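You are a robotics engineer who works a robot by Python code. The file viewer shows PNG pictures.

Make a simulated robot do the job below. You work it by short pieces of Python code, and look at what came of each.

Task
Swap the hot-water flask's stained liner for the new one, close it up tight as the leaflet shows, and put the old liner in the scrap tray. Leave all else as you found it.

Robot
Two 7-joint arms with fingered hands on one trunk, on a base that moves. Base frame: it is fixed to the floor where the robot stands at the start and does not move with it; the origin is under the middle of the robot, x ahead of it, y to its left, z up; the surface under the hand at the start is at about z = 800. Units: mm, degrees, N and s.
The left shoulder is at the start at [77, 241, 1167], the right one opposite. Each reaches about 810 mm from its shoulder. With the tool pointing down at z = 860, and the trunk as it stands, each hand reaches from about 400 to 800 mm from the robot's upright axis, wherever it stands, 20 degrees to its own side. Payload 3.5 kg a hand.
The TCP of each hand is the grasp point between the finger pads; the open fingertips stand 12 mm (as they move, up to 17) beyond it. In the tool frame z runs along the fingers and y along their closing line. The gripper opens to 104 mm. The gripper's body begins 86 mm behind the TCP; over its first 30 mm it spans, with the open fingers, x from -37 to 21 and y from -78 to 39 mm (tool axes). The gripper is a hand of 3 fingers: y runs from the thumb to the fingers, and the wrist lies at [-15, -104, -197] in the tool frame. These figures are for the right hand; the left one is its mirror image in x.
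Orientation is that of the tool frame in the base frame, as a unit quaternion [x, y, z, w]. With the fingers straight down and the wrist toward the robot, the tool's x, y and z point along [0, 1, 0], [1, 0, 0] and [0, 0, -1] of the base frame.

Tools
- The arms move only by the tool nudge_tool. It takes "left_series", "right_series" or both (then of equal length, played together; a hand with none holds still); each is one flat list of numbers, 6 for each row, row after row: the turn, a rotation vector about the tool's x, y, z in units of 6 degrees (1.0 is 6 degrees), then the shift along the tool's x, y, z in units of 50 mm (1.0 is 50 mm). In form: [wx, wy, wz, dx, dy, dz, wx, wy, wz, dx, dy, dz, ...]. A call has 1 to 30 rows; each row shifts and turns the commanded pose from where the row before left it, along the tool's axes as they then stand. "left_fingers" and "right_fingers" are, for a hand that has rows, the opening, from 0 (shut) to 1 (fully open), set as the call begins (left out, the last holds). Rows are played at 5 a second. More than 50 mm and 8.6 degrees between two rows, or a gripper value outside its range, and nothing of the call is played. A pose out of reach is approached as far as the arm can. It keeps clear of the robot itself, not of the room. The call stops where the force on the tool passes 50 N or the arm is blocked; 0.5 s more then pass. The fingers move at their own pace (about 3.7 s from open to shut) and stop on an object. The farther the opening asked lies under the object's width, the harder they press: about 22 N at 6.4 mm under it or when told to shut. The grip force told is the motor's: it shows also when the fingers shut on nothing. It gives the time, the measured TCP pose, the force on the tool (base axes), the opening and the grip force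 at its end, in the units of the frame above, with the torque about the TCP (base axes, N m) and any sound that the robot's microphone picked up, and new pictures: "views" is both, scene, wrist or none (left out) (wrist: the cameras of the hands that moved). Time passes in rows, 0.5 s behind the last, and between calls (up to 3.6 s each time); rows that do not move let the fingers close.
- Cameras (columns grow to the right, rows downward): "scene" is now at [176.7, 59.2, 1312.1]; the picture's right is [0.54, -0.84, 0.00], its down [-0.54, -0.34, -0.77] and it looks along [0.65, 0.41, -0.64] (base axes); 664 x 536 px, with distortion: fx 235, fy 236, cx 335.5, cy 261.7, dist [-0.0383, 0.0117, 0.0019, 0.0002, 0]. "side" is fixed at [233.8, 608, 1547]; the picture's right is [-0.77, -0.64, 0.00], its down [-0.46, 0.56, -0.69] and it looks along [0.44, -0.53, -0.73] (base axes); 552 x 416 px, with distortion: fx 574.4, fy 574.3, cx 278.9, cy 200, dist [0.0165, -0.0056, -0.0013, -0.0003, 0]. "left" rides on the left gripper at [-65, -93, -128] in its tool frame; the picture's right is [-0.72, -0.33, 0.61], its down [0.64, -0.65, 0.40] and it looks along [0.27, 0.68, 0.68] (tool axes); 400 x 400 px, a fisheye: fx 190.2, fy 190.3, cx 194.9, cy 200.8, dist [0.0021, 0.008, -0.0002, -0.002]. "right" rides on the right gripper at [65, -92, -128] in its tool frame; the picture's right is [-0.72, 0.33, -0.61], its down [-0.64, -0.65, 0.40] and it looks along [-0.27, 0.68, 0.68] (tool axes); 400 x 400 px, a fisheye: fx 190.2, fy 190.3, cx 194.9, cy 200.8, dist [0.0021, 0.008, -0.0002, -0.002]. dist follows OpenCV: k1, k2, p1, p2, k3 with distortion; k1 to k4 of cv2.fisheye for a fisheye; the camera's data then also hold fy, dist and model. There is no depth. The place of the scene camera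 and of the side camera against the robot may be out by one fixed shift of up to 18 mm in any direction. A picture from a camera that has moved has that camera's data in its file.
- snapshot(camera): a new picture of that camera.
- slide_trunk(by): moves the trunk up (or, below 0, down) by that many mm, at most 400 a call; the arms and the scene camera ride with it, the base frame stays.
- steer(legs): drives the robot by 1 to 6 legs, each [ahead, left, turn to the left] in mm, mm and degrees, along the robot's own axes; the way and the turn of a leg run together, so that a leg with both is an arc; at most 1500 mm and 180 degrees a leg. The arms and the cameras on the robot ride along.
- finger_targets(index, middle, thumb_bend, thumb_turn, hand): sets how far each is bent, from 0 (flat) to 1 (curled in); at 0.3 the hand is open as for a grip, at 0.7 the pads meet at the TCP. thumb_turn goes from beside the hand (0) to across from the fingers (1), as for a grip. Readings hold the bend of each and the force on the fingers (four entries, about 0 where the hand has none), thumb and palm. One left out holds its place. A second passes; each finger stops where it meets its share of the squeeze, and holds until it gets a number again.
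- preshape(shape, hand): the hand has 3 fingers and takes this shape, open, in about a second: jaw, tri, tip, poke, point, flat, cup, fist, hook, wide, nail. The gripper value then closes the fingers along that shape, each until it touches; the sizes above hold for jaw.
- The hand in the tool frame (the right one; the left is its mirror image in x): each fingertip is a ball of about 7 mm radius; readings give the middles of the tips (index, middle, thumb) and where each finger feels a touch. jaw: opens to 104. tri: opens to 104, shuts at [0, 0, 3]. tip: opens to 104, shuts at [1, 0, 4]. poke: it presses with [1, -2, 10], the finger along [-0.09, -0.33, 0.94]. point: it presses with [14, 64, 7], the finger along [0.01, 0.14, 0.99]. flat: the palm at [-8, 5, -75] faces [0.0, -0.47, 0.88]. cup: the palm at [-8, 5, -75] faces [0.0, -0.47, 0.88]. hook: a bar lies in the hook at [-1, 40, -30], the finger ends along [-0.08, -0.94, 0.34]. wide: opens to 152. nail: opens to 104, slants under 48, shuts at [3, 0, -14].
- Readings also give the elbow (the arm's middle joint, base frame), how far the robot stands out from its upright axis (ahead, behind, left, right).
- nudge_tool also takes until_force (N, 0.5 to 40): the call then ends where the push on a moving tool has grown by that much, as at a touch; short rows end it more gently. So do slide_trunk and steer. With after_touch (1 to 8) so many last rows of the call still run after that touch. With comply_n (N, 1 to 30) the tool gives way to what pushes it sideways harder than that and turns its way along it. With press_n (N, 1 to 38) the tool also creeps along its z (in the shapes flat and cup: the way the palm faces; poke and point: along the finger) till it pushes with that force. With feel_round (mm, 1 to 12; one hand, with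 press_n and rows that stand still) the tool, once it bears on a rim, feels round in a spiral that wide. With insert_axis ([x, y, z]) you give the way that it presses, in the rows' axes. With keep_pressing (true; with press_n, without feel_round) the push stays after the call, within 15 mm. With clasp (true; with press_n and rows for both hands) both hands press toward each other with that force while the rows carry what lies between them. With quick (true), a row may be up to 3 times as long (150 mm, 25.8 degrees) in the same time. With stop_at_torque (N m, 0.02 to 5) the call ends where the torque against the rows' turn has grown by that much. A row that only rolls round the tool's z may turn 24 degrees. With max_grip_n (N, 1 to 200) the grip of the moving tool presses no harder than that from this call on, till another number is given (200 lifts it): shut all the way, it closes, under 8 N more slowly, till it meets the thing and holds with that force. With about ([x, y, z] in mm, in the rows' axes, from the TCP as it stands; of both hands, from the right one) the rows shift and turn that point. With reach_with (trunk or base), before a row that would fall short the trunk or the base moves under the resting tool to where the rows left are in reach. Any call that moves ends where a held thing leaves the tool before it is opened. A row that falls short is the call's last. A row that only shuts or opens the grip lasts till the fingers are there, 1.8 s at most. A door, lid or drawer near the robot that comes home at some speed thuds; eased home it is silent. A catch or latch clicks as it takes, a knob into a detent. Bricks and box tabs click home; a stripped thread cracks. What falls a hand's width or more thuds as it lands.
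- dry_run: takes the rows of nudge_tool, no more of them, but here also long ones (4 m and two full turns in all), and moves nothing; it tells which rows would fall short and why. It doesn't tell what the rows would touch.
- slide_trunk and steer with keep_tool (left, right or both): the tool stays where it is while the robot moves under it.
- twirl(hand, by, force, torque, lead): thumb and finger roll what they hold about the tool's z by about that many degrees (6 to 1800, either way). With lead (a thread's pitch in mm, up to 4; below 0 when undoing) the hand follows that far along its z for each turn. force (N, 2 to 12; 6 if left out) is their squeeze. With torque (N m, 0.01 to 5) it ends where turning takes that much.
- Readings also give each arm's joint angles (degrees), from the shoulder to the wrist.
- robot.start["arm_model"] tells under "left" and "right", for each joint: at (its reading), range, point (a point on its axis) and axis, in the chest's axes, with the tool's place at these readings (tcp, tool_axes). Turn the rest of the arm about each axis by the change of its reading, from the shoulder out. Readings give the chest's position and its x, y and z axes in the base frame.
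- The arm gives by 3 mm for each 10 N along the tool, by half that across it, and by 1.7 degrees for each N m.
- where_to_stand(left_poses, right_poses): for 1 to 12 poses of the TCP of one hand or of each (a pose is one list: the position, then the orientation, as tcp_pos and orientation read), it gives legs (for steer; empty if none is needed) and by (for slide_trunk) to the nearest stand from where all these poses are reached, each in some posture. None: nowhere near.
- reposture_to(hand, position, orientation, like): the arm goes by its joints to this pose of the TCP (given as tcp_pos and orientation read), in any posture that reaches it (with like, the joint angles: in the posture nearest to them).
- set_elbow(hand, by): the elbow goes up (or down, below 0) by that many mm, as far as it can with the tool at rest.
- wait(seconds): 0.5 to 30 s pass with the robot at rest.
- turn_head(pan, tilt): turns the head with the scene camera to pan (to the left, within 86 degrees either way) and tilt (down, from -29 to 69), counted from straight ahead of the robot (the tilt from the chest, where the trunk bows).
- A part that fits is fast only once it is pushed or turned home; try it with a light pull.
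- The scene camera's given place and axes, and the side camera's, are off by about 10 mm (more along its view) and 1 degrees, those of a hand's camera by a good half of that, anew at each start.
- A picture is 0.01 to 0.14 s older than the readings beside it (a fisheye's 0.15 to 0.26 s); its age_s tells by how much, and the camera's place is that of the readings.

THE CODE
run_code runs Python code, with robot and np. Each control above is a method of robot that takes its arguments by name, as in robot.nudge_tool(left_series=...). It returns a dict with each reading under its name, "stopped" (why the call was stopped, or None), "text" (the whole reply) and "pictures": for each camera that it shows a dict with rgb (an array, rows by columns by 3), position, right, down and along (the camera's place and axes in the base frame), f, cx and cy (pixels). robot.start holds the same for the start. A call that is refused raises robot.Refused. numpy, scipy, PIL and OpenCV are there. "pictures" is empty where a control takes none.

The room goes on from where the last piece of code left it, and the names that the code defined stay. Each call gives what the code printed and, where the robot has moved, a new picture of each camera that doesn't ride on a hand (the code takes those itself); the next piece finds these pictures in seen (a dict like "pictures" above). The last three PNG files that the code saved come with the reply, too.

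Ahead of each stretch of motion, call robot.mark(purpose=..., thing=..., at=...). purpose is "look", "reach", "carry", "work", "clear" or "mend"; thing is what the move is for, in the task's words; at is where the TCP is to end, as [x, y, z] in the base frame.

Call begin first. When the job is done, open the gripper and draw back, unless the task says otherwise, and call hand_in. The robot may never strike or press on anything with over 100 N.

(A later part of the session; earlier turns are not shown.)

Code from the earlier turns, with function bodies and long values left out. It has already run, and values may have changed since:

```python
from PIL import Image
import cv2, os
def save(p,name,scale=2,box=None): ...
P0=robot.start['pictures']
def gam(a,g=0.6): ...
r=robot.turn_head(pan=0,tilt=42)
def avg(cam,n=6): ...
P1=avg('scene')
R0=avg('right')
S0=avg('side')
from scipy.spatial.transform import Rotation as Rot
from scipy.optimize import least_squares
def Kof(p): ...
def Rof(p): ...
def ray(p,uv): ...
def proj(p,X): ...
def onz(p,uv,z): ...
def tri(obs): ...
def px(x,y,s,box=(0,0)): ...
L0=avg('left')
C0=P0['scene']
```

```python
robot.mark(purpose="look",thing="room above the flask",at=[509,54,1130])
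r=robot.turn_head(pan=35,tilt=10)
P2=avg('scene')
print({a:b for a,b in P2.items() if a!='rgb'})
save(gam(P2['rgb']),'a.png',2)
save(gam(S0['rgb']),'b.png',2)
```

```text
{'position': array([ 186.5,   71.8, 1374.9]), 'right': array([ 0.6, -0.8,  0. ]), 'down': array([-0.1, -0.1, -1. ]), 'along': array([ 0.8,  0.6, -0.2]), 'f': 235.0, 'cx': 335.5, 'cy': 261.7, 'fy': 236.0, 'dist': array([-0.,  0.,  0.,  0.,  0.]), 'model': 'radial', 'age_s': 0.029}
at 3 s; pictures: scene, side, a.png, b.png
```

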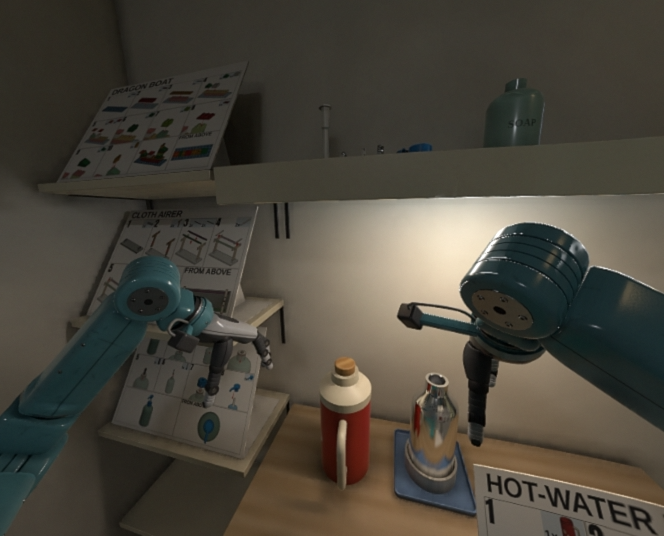

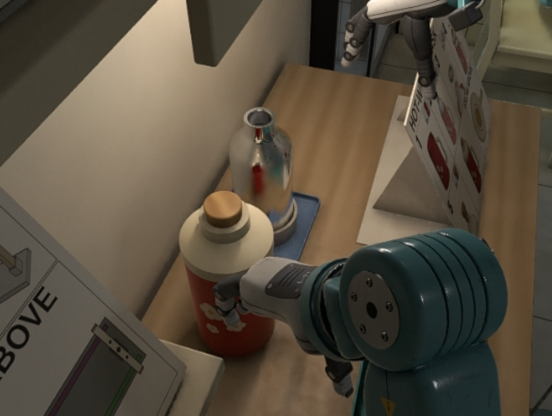

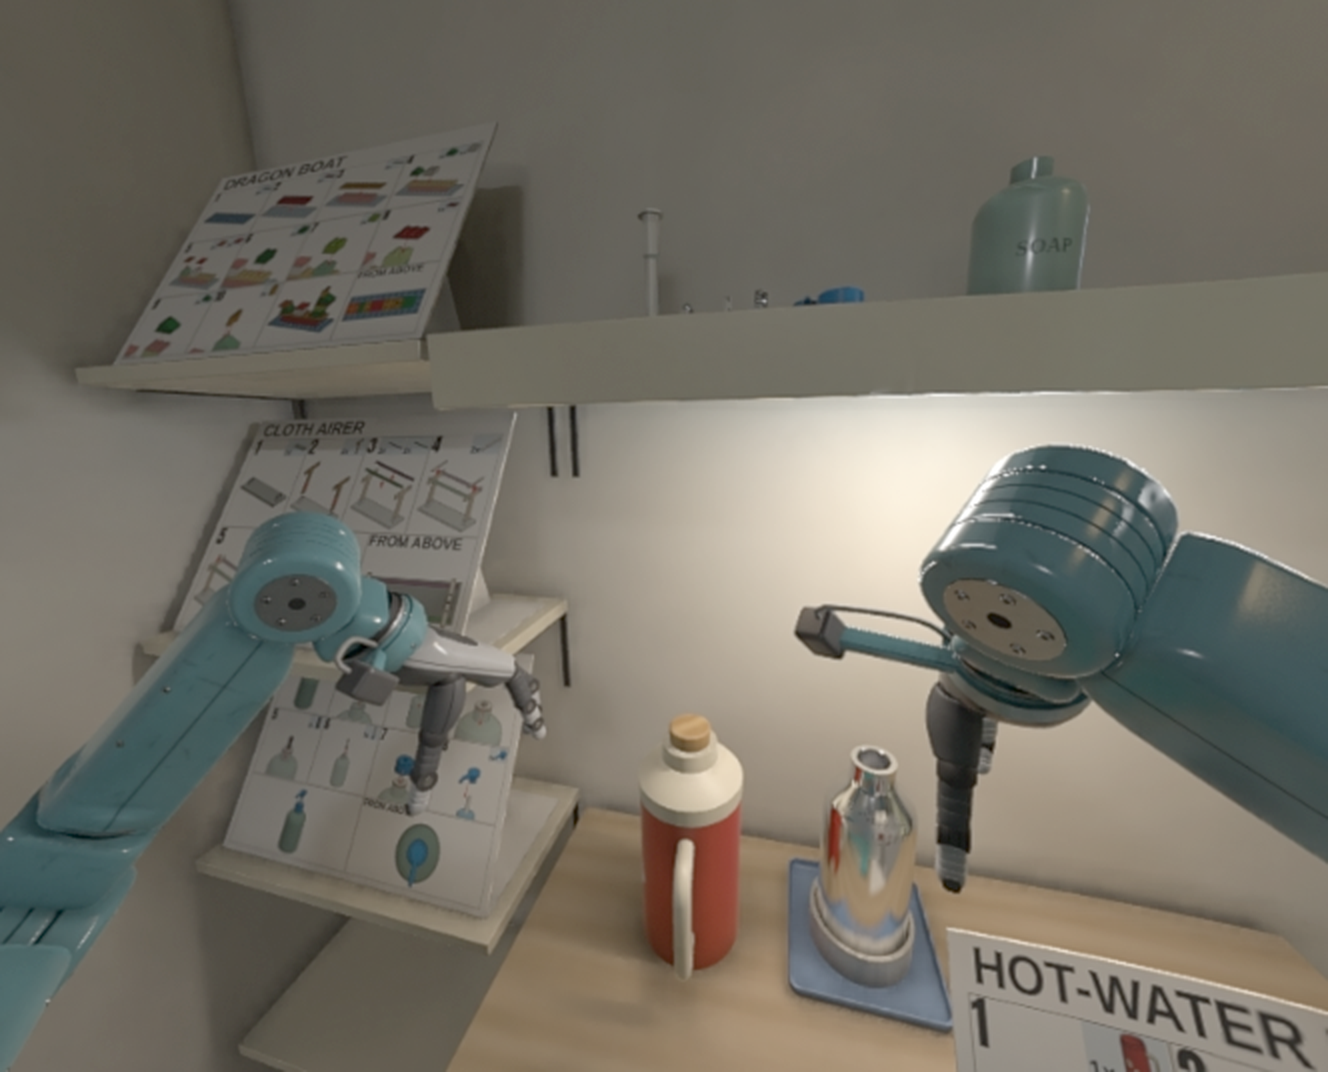

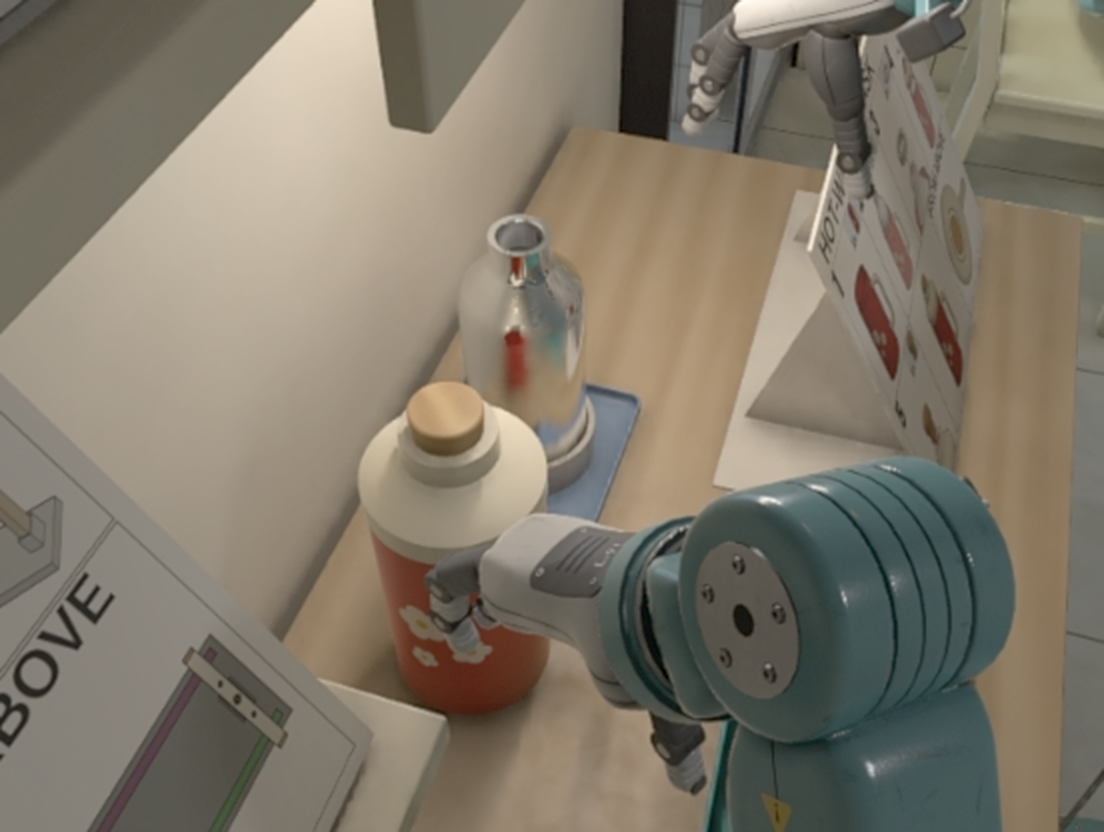

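```python
from PIL import ImageDraw
def pose(r,h): return np.array(r[h+'_tcp_pos'],float),Rot.from_quat(r[h+'_orientation']).as_matrix()
def tips(r,h):
    p,R=pose(r,h); return p+np.array(r[h+'_fingertips'])@R.T
def view(p,box=None,s=4,pts=None,lines=None,g=0.6,grid=True):
    a=gam(p['rgb'],g)
    if box is None: box=(0,0,a.shape[1],a.shape[0])
    box=tuple(int(b) for b in box)
    im=Image.fromarray(a).crop(box); im=im.resize((int(im.width*s),int(im.height*s)),Image.BICUBIC)
    d=ImageDraw.Draw(im)
    T=lambda u:((u[0]-box[0]+.5)*s-.5,(u[1]-box[1]+.5)*s-.5)
    if grid:
        st=10 if s>=4 else (20 if s>=2.5 else 50)
        for x in range((box[0]//st+1)*st,box[2],st):
            X=T((x,0))[0]; d.line([X,0,X,6],fill='yellow'); d.text((X-8,7),str(x),fill='yellow')
        for y in range((box[1]//st+1)*st,box[3],st):
            Y=T((0,y))[1]; d.line([0,Y,6,Y],fill='yellow'); d.text((8,Y-5),str(y),fill='yellow')
    if pts is not None:
        for u in proj(p,pts):
            X,Y=T(u); d.ellipse([X-2.5,Y-2.5,X+2.5,Y+2.5],fill='lime')
    for l in lines or []:
        for u in proj(p,l):
            X,Y=T(u); d.ellipse([X-1,Y-1,X+1,Y+1],fill='blue')
    return im
def around(p,X,h=30,s=8,**k):
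    u=proj(p,X)[0]; return view(p,(int(u[0])-h,int(u[1])-h,int(u[0])+h,int(u[1])+h),s,**k)
def mosaic(ims,cols,name):
    w=max(i.width for i in ims);h=max(i.height for i in ims);rows=-(-len(ims)//cols)
    M=Image.new('RGB',(w*cols,h*rows))
    for k,i in enumerate(ims): M.paste(i,((k%cols)*w,(k//cols)*h))
    M.save(name)
TL=tips(r,'left');TR=tips(r,'right')
ims=[around(L0,TL.mean(0),80,3,pts=TL),around(R0,TR.mean(0),80,3,pts=TR),around(S0,TL.mean(0),80,3,pts=TL),around(S0,TR.mean(0),80,3,pts=TR),around(P2,TL.mean(0),48,5,pts=TL),around(P2,TR.mean(0),48,5,pts=TR),around(C0,TL.mean(0),48,5,pts=TL),around(C0,TR.mean(0),48,5,pts=TR),around(P1,TR.mean(0),48,5,pts=TR)]
mosaic(ims,3,'a.png')
for n,p,T in [('L0',L0,TL),('R0',R0,TR),('S0L',S0,TL),('S0R',S0,TR),('P2L',P2,TL),('P2R',P2,TR),('C0L',C0,TL),('C0R',C0,TR),('P1R',P1,TR),('P1L',P1,TL)]: print(n,proj(p,T).round(1).tolist())
print('valance',tri([(P2,px(435,410,2)),(S0,px(432,132,2))]))
```

```text
L0 [[184.5, 194.5], [174.4, 204.5], [223.5, 298.9]]
R0 [[203.8, 193.8], [214.3, 203.3], [162.2, 298.1]]
S0L [[245.7, 310.9], [233.1, 323.6], [345.8, 392.8]]
S0R [[349.2, 63.7], [355.7, 58.3], [432.6, 96.4]]
P2L [[269.1, 373.3], [263.6, 370.5], [205.4, 410.8]]
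P2R [[487.3, 389.1], [501.0, 393.8], [488.3, 454.7]]
C0L [[259.2, 214.9], [253.5, 213.1], [203.5, 243.1]]
C0R [[465.4, 217.2], [476.8, 220.4], [454.6, 257.0]]
P1R [[299.9, 192.5], [310.1, 192.7], [294.0, 231.8]]
P1L [[59.0, 259.1], [48.4, 259.5], [-54.1, 332.5]]
valance (array([ 396.5,  455. , 1399.9]), [0.1, 0.1])
at 3 s; pictures: a.png
```

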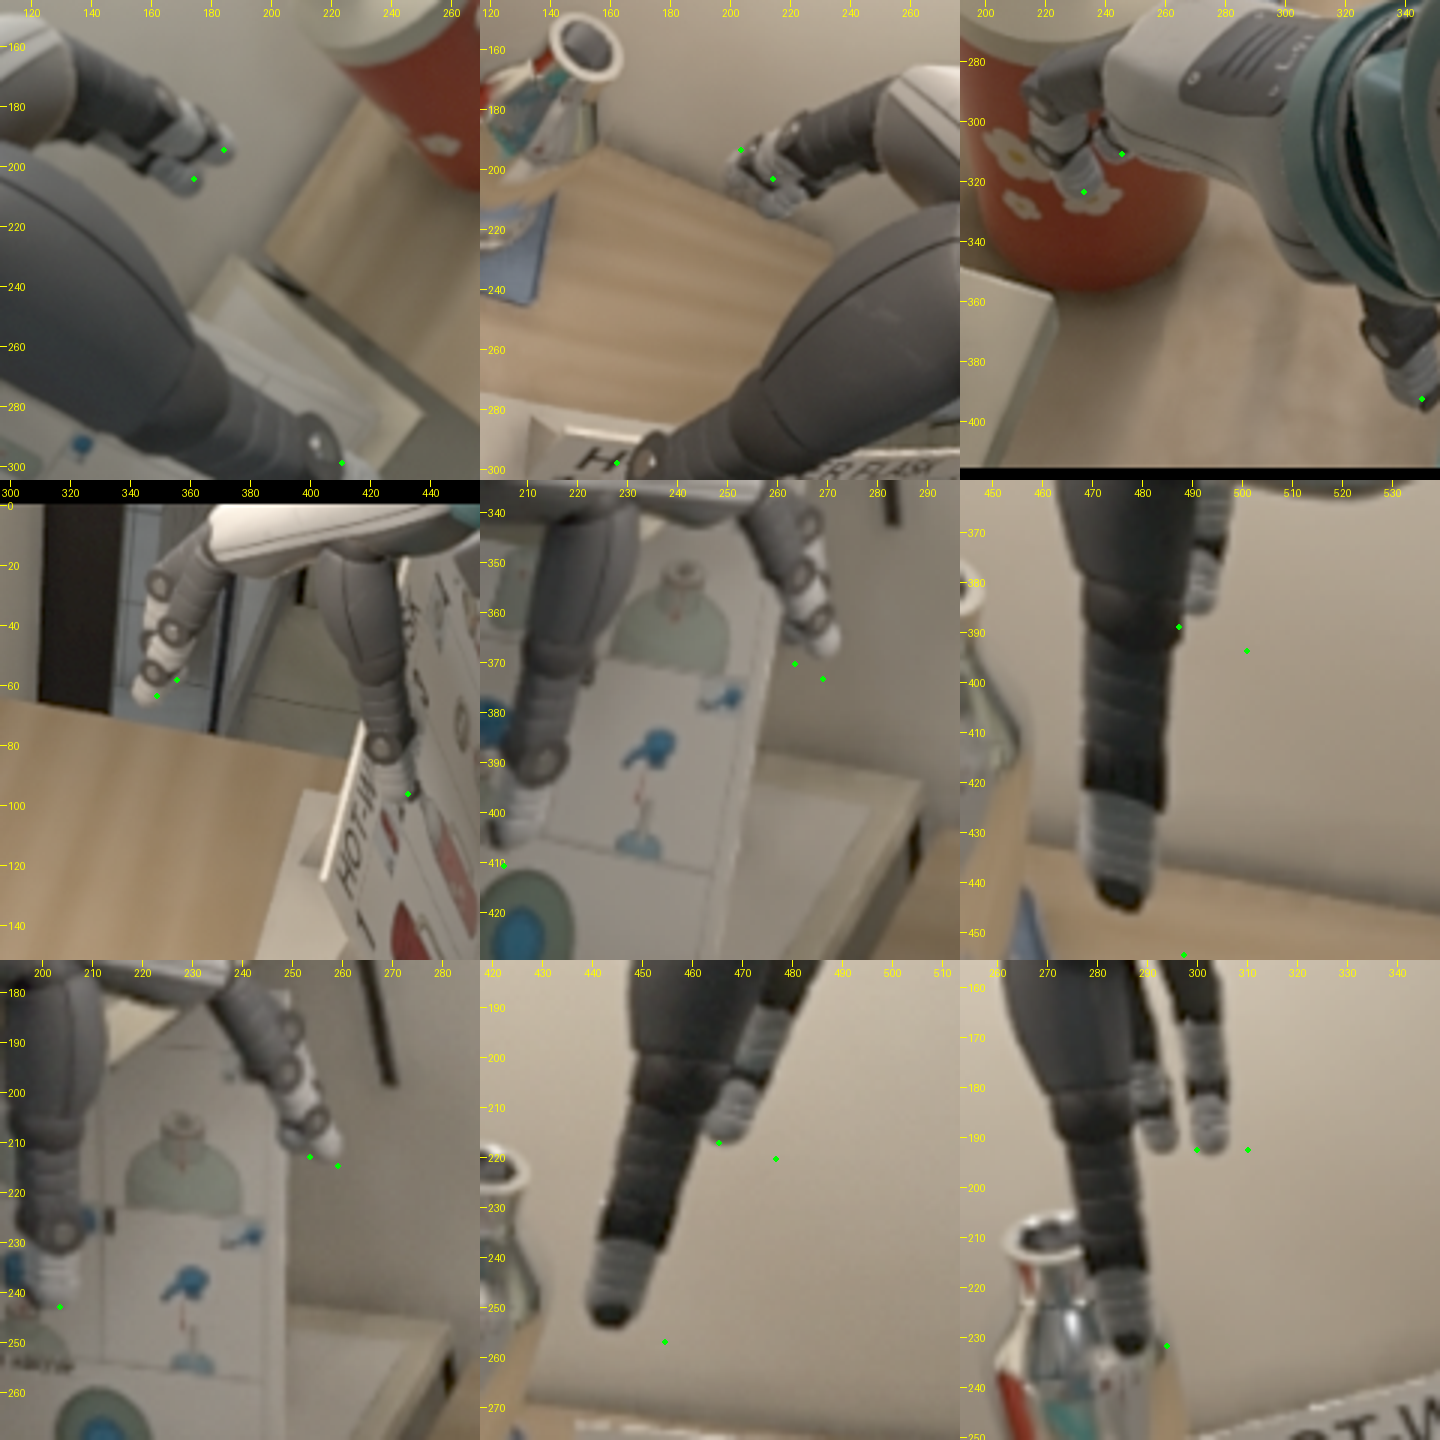

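```python
for p,n in [(C0,'scene'),(P1,'scene'),(P2,'scene'),(S0,'side'),(L0,'left'),(R0,'right')]: p['cam']=n
ERR={k:np.zeros(6) for k in ['scene','side','left','right']}; ERR['shift']=np.zeros(3)
def cor(p,E=None):
    E=E or ERR; e=E[p['cam']]; R=Rof(p)
    u,_,vt=np.linalg.svd(R); R=u@vt
    q=dict(p); q['position']=np.array(p['position'],float)+R.T@e[:3]+(E['shift'] if p['cam'] in('scene','side') else 0)
    R2=Rot.from_rotvec(np.radians(e[3:])).as_matrix()@R
    q['right'],q['down'],q['along']=R2; return q
KN=[(L0,TL[0],(183.5,193.5)),(L0,TL[1],(171.5,204.5)),(L0,TL[2],(227.7,309.7)),(R0,TR[0],(203.5,204)),(R0,TR[1],(215.5,211.5)),(R0,TR[2],(160.5,312)),
(S0,TL[1],(232,320)),(S0,TL[2],(343,388)),(S0,TR[0],(346,62)),(S0,TR[2],(429,93)),
(P2,TL[0],(269,365.5)),(P2,TL[1],(264,363.5)),(P2,TL[2],(208,402.5)),(P2,TR[1],(491.5,382.5)),(P2,TR[2],(475.5,439.5)),
(C0,TL[0],(256.5,210)),(C0,TL[1],(250.5,208.5)),(C0,TL[2],(202.5,238.5)),(C0,TR[1],(466.5,213.5)),(C0,TR[2],(443.5,249)),
(P1,TR[0],(292.5,189.5)),(P1,TR[1],(302.5,189.7)),(P1,TR[2],(286,228.5))]
FE={
'cork':[(C0,px(257,146,5,(280,180))),(S0,px(254,437,3.5,(150,80))),(L0,px(545,278,2.5)),(R0,px(104,265,2.5)),(P1,px(344,447,2)),(P2,px(690,727,2))],
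'mouth':[(C0,px(689,210,5,(280,180))),(S0,px(383,131,3.5,(150,80))),(L0,px(660,150,2.5)),(R0,px(381,399,2.5)),(P2,px(873,760,2))],
'trayFR':[(C0,px(788,696,2)),(P1,px(588,673,2)),(R0,px(213,720,2.5)),(L0,px(912,365,2.5))],
'trayFL':[(C0,px(526,667,2)),(P1,px(288,789,2)),(L0,px(795,688,2.5))],
'trayNL':[(C0,px(474,805,2)),(P1,px(264,981,2)),(L0,px(948,775,2.5))],
'trayNR':[(C0,px(794,852,2)),(P1,px(635,805,2)),(R0,px(206,888,2.5))],
'tableFL':[(C0,px(570,509,2)),(P1,px(294,583,2)),(L0,px(495,568,2.5)),(P2,px(584,810,2))],
'tableFR':[(S0,px(571,128,2)),(L0,px(768,132,2.5)),(P2,px(1283,936,2))],
'lfbase':[(C0,px(811,682,2)),(P1,px(611,642,2)),(L0,px(874,347,2.5)),(R0,px(256,679,2.5)),(S0,px(723,569,3.5,(150,80)))],
'lfTL':[(C0,px(875,547,2)),(P1,px(595,502,2)),(S0,px(72,625,5,(390,0))),(P2,px(948,930,2))],
'lfBL':[(C0,px(822,868,2)),(P1,px(669,797,2)),(R0,px(236,877,2.5))],
'blueNL':[(C0,px(744,615,2)),(P1,px(528,612,2)),(R0,px(192,566,2.5)),(L0,px(773,388,2.5)),(P2,px(791,988,2))],
'blueNR':[(S0,px(597,415,3.5,(150,80))),(R0,px(337,613,2.5)),(L0,px(817,283,2.5))],
'blueFL':[(C0,px(750,538,2)),(P1,px(513,534,2)),(R0,px(239,437,2.5)),(P2,px(791,860,2))],
'shelfLowF':[(C0,px(503,592,2)),(P1,px(232,728,2)),(L0,px(627,708,2.5)),(S0,px(447,716,2)),(P2,px(490,937,2))],
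'shelfLowB':[(C0,px(565,494,2)),(P1,px(277,572,2)),(L0,px(472,575,2.5)),(P2,px(578,790,2))],
'shelfUpB':[(C0,px(527,301,2)),(P1,px(84,353,2)),(P2,px(567,601,2))],
'valance':[(P2,px(435,410,2)),(S0,px(432,132,2))]}
def BA(verbose=True):
    global ERR
    names=list(FE); cams=['scene','side','left','right']
    x0=np.concatenate([ERR[c] for c in cams]+[ERR['shift']]+[tri([(cor(p),u) for p,u in FE[n]])[0] for n in names])
    def unpack(x):
        E={c:x[6*i:6*i+6] for i,c in enumerate(cams)};E['shift']=x[24:27];return E,x[27:].reshape(-1,3)
    def f(x):
        E,X=unpack(x);res=[];cache={}
        def C(p):
            if id(p) not in cache: cache[id(p)]=cor(p,E)
            return cache[id(p)]
        for p,P,u in KN:
            dist=np.linalg.norm(P-p['position']); sg=np.hypot(0.8,1.5*p['f']/dist)
            res+=list((proj(C(p),P)[0]-u)/sg)
        for n,P in zip(names,X):
            for p,u in FE[n]: res+=list((proj(C(p),P)[0]-u)/0.8)
        for c in cams:
            s=(8,0.8) if c in('scene','side') else (4.5,0.5)
            res+=list(E[c][:3]/s[0])+list(E[c][3:]/s[1])
        res+=list(E['shift']/7)
        return np.array(res)
    s=least_squares(f,x0,loss='soft_l1',f_scale=1.5)
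    ERR,X=unpack(s.x)
    if verbose:
        print('rms',np.sqrt(np.mean(s.fun**2)))
        for k in ERR: print(k,ERR[k].round(2).tolist())
        for n,P in zip(names,X): print(n,P,[round(float(np.linalg.norm(proj(cor(p),P)[0]-u)),1) for p,u in FE[n]])
        print([(p['cam'],(proj(cor(p),P)[0]-u).round(1).tolist()) for p,P,u in KN])
    return dict(zip(names,X))
W=BA()
```

```text
rms 10.509125115690843
scene [2.33, 2.48, -4.05, 0.83, 0.07, -0.72]
side [-0.78, 4.78, -12.65, 0.41, 0.41, 0.33]
left [-0.86, 0.36, 14.84, -0.3, -0.2, 0.06]
right [-0.05, -9.86, 4.86, 0.22, -0.17, 0.07]
shift [-2.58, -9.15, 2.43]
cork [ 564.6  306.2 1063.5] [0.1, 0.9, 0.3, 0.1, 1.0, 0.5]
mouth [ 658.8  134.9 1035.8] [0.3, 0.3, 0.5, 0.1, 0.3]
trayFR [454.6  83.7 842.3] [1.9, 1.1, 0.6, 0.2]
trayFL [332.1 347.2 848. ] [0.4, 0.3, 0.7]
trayNL [205.7 291.6 840.8] [2.2, 1.1, 0.2]
trayNR [323.1  23.9 843.3] [0.9, 1.8, 0.6]
tableFL [617.1 535.  804.5] [1.0, 0.3, 2.0, 0.8]
tableFR [ 941.6 -269.   798.1] [0.9, 0.6, 0.6]
lfbase [511.9  67.6 807. ] [0.2, 1.0, 0.5, 0.3, 0.8]
lfTL [ 475.8   52.3 1065.9] [0.9, 0.9, 0.8, 0.5]
lfBL [338.2  -4.9 805.7] [0.1, 0.1, 0.0]
blueNL [559.3 178.7 810.5] [0.4, 0.4, 0.2, 0.3, 0.4]
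blueNR [610.4  38.5 821.2] [0.6, 0.5, 0.7]
blueFL [698.1 232.5 816.4] [0.8, 0.6, 0.3, 0.4]
shelfLowF [409.3 471.9 822.6] [1.3, 4.0, 4.0, 121.7, 1.5]
shelfLowB [628.9 560.  816.7] [0.3, 0.2, 0.2, 0.5]
shelfUpB [ 619.   549.1 1142.1] [0.1, 0.0, 0.0]
valance [ 397.1  449.4 1398. ] [0.0, 0.0]
[('left', [0.4, 1.1]), ('left', [1.6, 0.8]), ('left', [-0.6, -0.2]), ('right', [-0.0, -1.8]), ('right', [-1.3, 0.1]), ('right', [0.9, -0.6]), ('side', [-2.1, -2.6]), ('side', [-4.1, -2.5]), ('side', [1.8, 0.2]), ('side', [0.6, 2.1]), ('scene', [-0.4, 1.1]), ('scene', [-0.7, 0.5]), ('scene', [-0.5, -0.3]), ('scene', [-0.5, 0.0]), ('scene', [-0.2, -1.4]), ('scene', [-0.3, 0.9]), ('scene', [0.1, 0.8]), ('scene', [-0.4, 0.4]), ('scene', [1.1, -0.3]), ('scene', [0.5, -0.6]), ('scene', [0.8, -0.2]), ('scene', [0.8, -0.3]), ('scene', [0.4, -0.5])]
at 3 s; pictures: none, as the robot has not moved
```

```python
del FE['shelfLowF']
W=BA()
print('upper shelf front corner',onz(cor(S0),px(447,716,2),1142))
def circ(c,rad,z,n=48):
    t=np.linspace(0,2*np.pi,n,endpoint=False); return np.stack([c[0]+rad*np.cos(t),c[1]+rad*np.sin(t),np.full(n,z)],1)
F=W['cork'][:2].copy(); N=W['mouth'][:2].copy()
prof=[(22,1063),(27.5,1045),(27.5,1025),(55,1003),(55,985),(53,803)]
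ls=[circ(F,a,z) for a,z in prof]
prof2=[(21,1036),(15,1036),(44,975),(44,850),(52,835),(52,808)]
ls2=[circ(N,a,z) for a,z in prof2]
mosaic([view(cor(S0),(160,90,330,370),4,lines=ls+ls2),view(cor(P2),(305,345,475,505),5,lines=ls+ls2)],2,'a.png')
mosaic([view(cor(L0),(195,45,335,220),5,lines=ls+ls2),view(cor(R0),(0,85,175,250),5,lines=ls+ls2)],2,'b.png')
```

```text
rms 0.6324105628592406
scene [3.13, 2.19, -4.21, 0.76, 0.12, -0.69]
side [-1.7, 4.96, -7.14, 0.23, 0.43, -0.44]
left [-0.72, -0.27, 12.97, -0.13, -0.2, 0.21]
right [0.05, -9.85, 4.68, 0.18, -0.2, 0.05]
shift [-3.57, -8.98, 2.06]
cork [ 564.5  305.8 1064.5] [0.3, 0.2, 0.5, 0.1, 0.5, 0.2]
mouth [ 657.5  134.7 1037.4] [0.2, 0.7, 0.6, 0.2, 0.4]
trayFR [454.4  83.4 843.4] [1.6, 1.4, 0.7, 0.1]
trayFL [330.9 346.  849.6] [0.4, 0.3, 0.9]
trayNL [204.9 290.  842.7] [1.8, 1.0, 0.1]
trayNR [323.2  23.8 842.5] [0.9, 1.9, 0.6]
tableFL [616.  534.6 805.4] [1.0, 0.3, 1.7, 0.7]
tableFR [ 935.4 -265.9  803.9] [0.6, 0.4, 0.4]
lfbase [513.1  67.6 806.3] [0.5, 0.6, 0.8, 0.4, 0.4]
lfTL [ 476.1   52.4 1065. ] [0.7, 1.0, 0.2, 0.3]
lfBL [338.3  -5.  804.7] [0.2, 0.2, 0.1]
blueNL [558.9 178.6 811.2] [0.5, 0.5, 0.2, 0.2, 0.3]
blueNR [611.1  38.5 822.4] [0.4, 0.3, 0.5]
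blueFL [699.  233.1 815.7] [0.9, 0.6, 0.2, 0.4]
shelfLowB [628.3 560.5 816.7] [0.4, 0.2, 0.5, 0.5]
shelfUpB [ 617.7  548.7 1142.8] [0.1, 0.1, 0.1]
valance [ 395.7  449.4 1397.6] [0.5, 0.1]
[('left', [0.4, 1.2]), ('left', [1.6, 0.8]), ('left', [-1.6, -1.3]), ('right', [-0.2, -1.7]), ('right', [-1.5, 0.2]), ('right', [0.8, -0.5]), ('side', [-0.5, 0.1]), ('side', [-0.4, -0.4]), ('side', [0.8, -0.4]), ('side', [0.6, 0.4]), ('scene', [-0.2, 1.0]), ('scene', [-0.5, 0.4]), ('scene', [-0.2, -0.5]), ('scene', [-0.6, 0.1]), ('scene', [-0.3, -1.6]), ('scene', [-0.0, 1.0]), ('scene', [0.4, 0.8]), ('scene', [-0.1, 0.3]), ('scene', [1.2, -0.3]), ('scene', [0.5, -0.7]), ('scene', [0.7, -0.2]), ('scene', [0.8, -0.3]), ('scene', [0.3, -0.7])]
upper shelf front corner [ 399.2  471.  1142. ]
at 3 s; pictures: a.png, b.png
```

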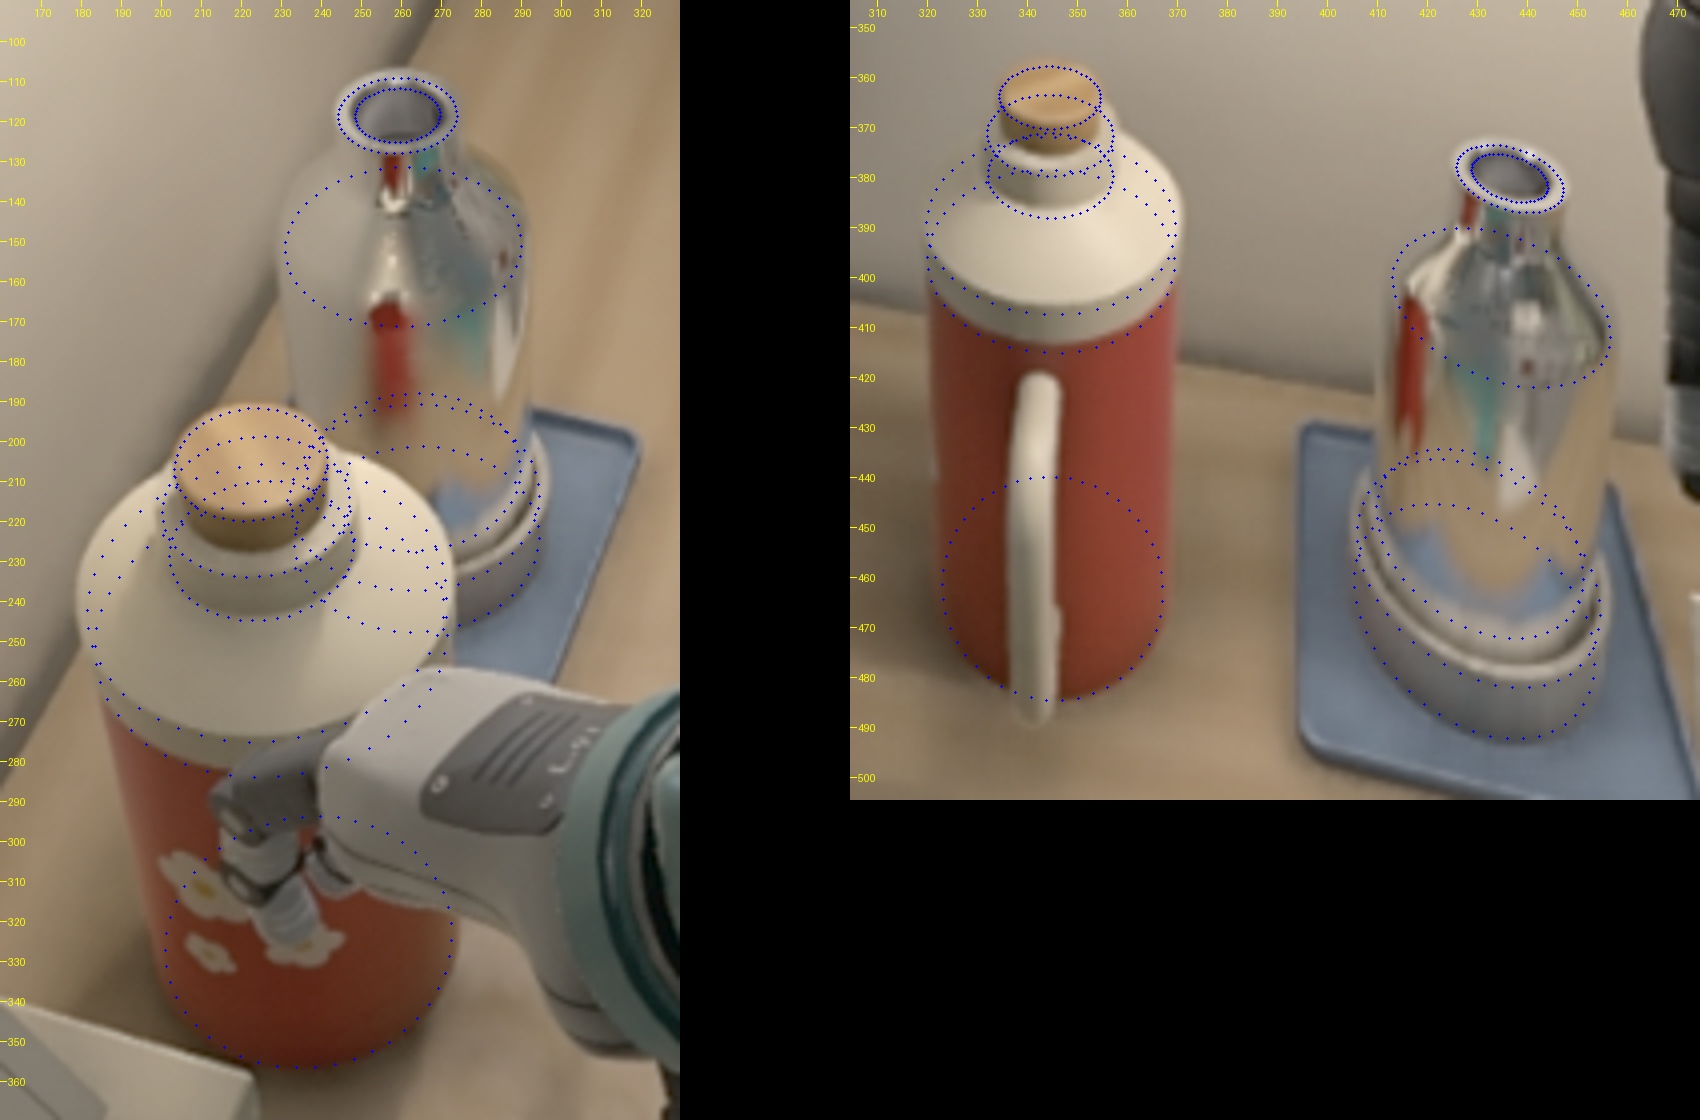

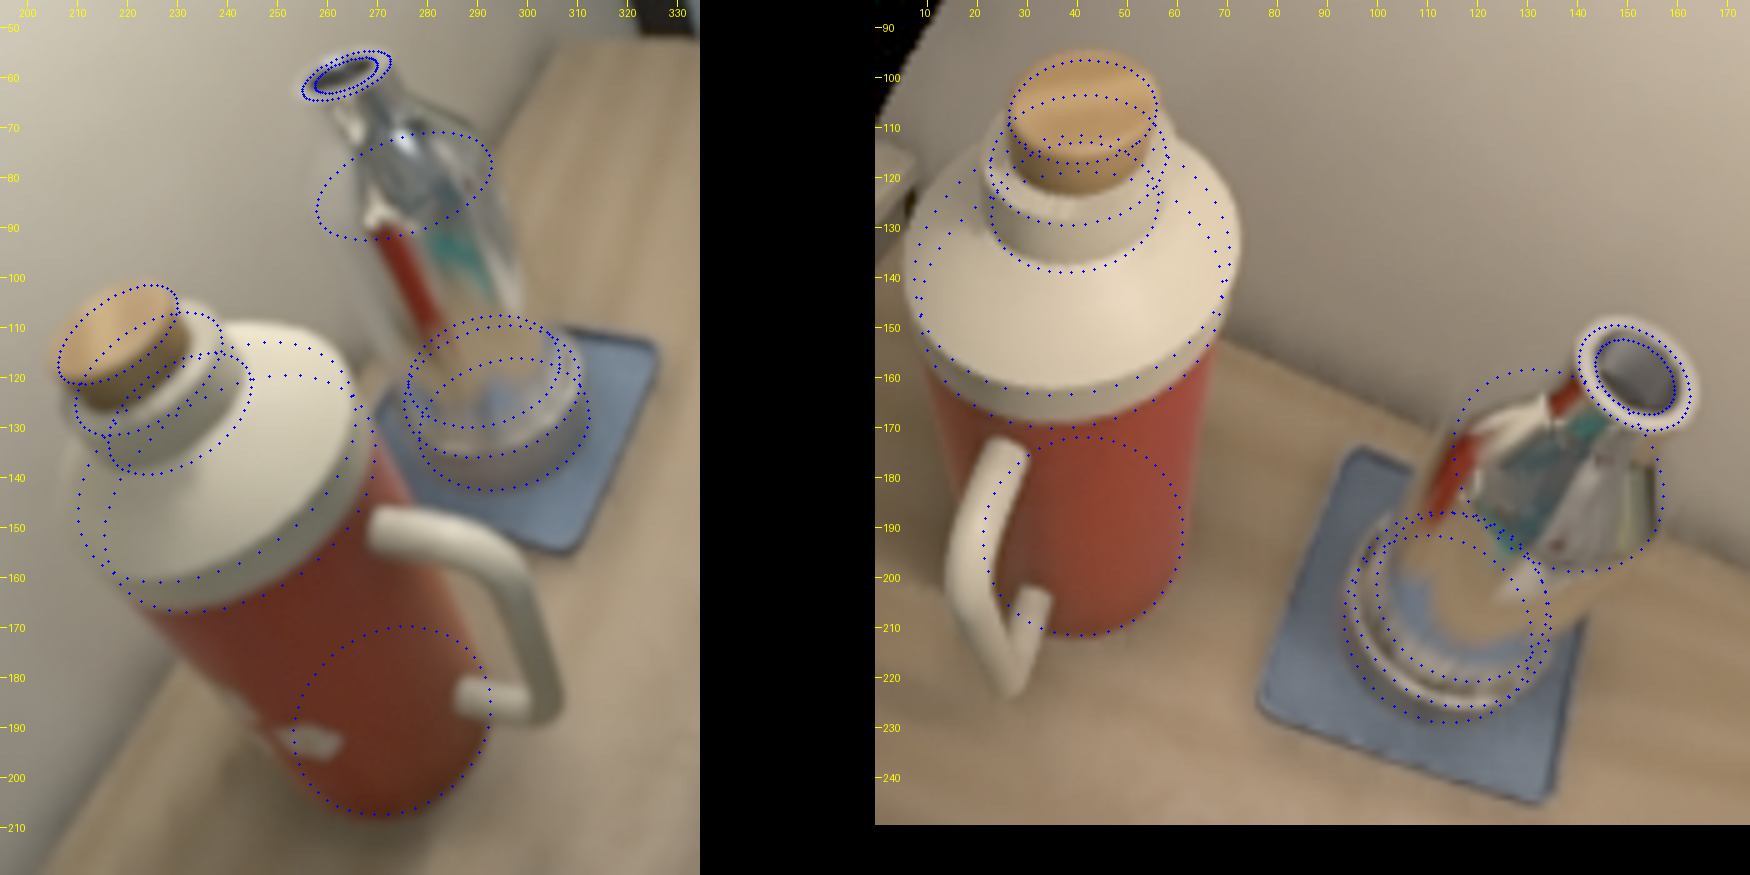

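```python
a=np.radians(21.8); U=np.array([np.cos(a),np.sin(a),0]); V=np.array([-np.sin(a),np.cos(a),0]); Z=np.array([0,0,1.])
def uv(X): X=np.array(X,float); return np.stack([X@U,X@V,X@Z],-1)
def xy(u,v,z): return u*U+v*V+z*Z
for n,obs in [('top attach',[(L0,(269.5,150)),(R0,(27,174.5)),(P2,(342.3,422))]),('bot corner',[(L0,(303.5,186)),(R0,(27,220)),(P2,(341,485))]),('bot attach',[(L0,(287,183.5)),(R0,(32,204)),(P2,(343,469))])]:
    X,e=tri([(cor(p),u) for p,u in obs]); d=X[:2]-F; print(n,X,e,np.hypot(*d),np.degrees(np.arctan2(d[1],d[0])))
def handle(c,ang,prof=[(54,960),(85,958),(97,945),(95,860),(54,855)]):
    e=np.array([np.cos(np.radians(ang)),np.sin(np.radians(ang)),0]); P=[np.array([c[0],c[1],z])+e*r_ for r_,z in prof]
    return np.concatenate([np.linspace(P[i],P[i+1],12) for i in range(len(P)-1)])
def onplane(p,u,P,n):
    o,d=ray(p,u); return o+d*((P-o)@n)/(d@n)
ang=-149
n=np.array([-np.sin(np.radians(ang)),np.cos(np.radians(ang)),0])
for u in [(269.5,150),(280,151),(290,154),(296,159),(300,170),(303.5,186),(295,185),(287,183.5)]:
    X=onplane(cor(L0),u,np.array([*F,0]),n); print(u,np.hypot(*(X[:2]-F)).round(1),X[2].round(1))
H=handle(F,ang)
mosaic([view(cor(L0),(250,130,320,210),8,lines=[H]),view(cor(R0),(0,160,60,235),8,lines=[H]),view(cor(P1),(180,265,240,335),8,lines=[H])],3,'a.png')
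print(robot.dry_run(left_series=[0,0,5,1,0,0])['text'])
```

```text
top attach [517.1 280.5 967.9] [1.6, 1.1, 0.9] 53.685359800162374 -151.91857037622626
bot corner [481.1 260.9 860.1] [0.2, 0.6, 0.6] 94.69462649240252 -151.74914590172304
bot attach [515.6 279.9 850.6] [1.9, 1.0, 1.2] 55.320910114720924 -152.1285198586432
(269.5, 150) 50.2 965.4
(280, 151) 70.4 965.6
(290, 154) 87.3 960.2
(296, 159) 95.2 947.7
(300, 170) 95.5 913.5
(303.5, 186) 91.5 850.7
(295, 185) 70.8 846.6
(287, 183.5) 51.2 845.6
every row is in reach
left fingertips at the last pose, as now bent (base frame): [[430.0, 426.0, 1090.0], [439.0, 440.0, 1089.0], [332.0, 489.0, 1091.0]]
at 3 s; pictures: scene, side, a.png
```

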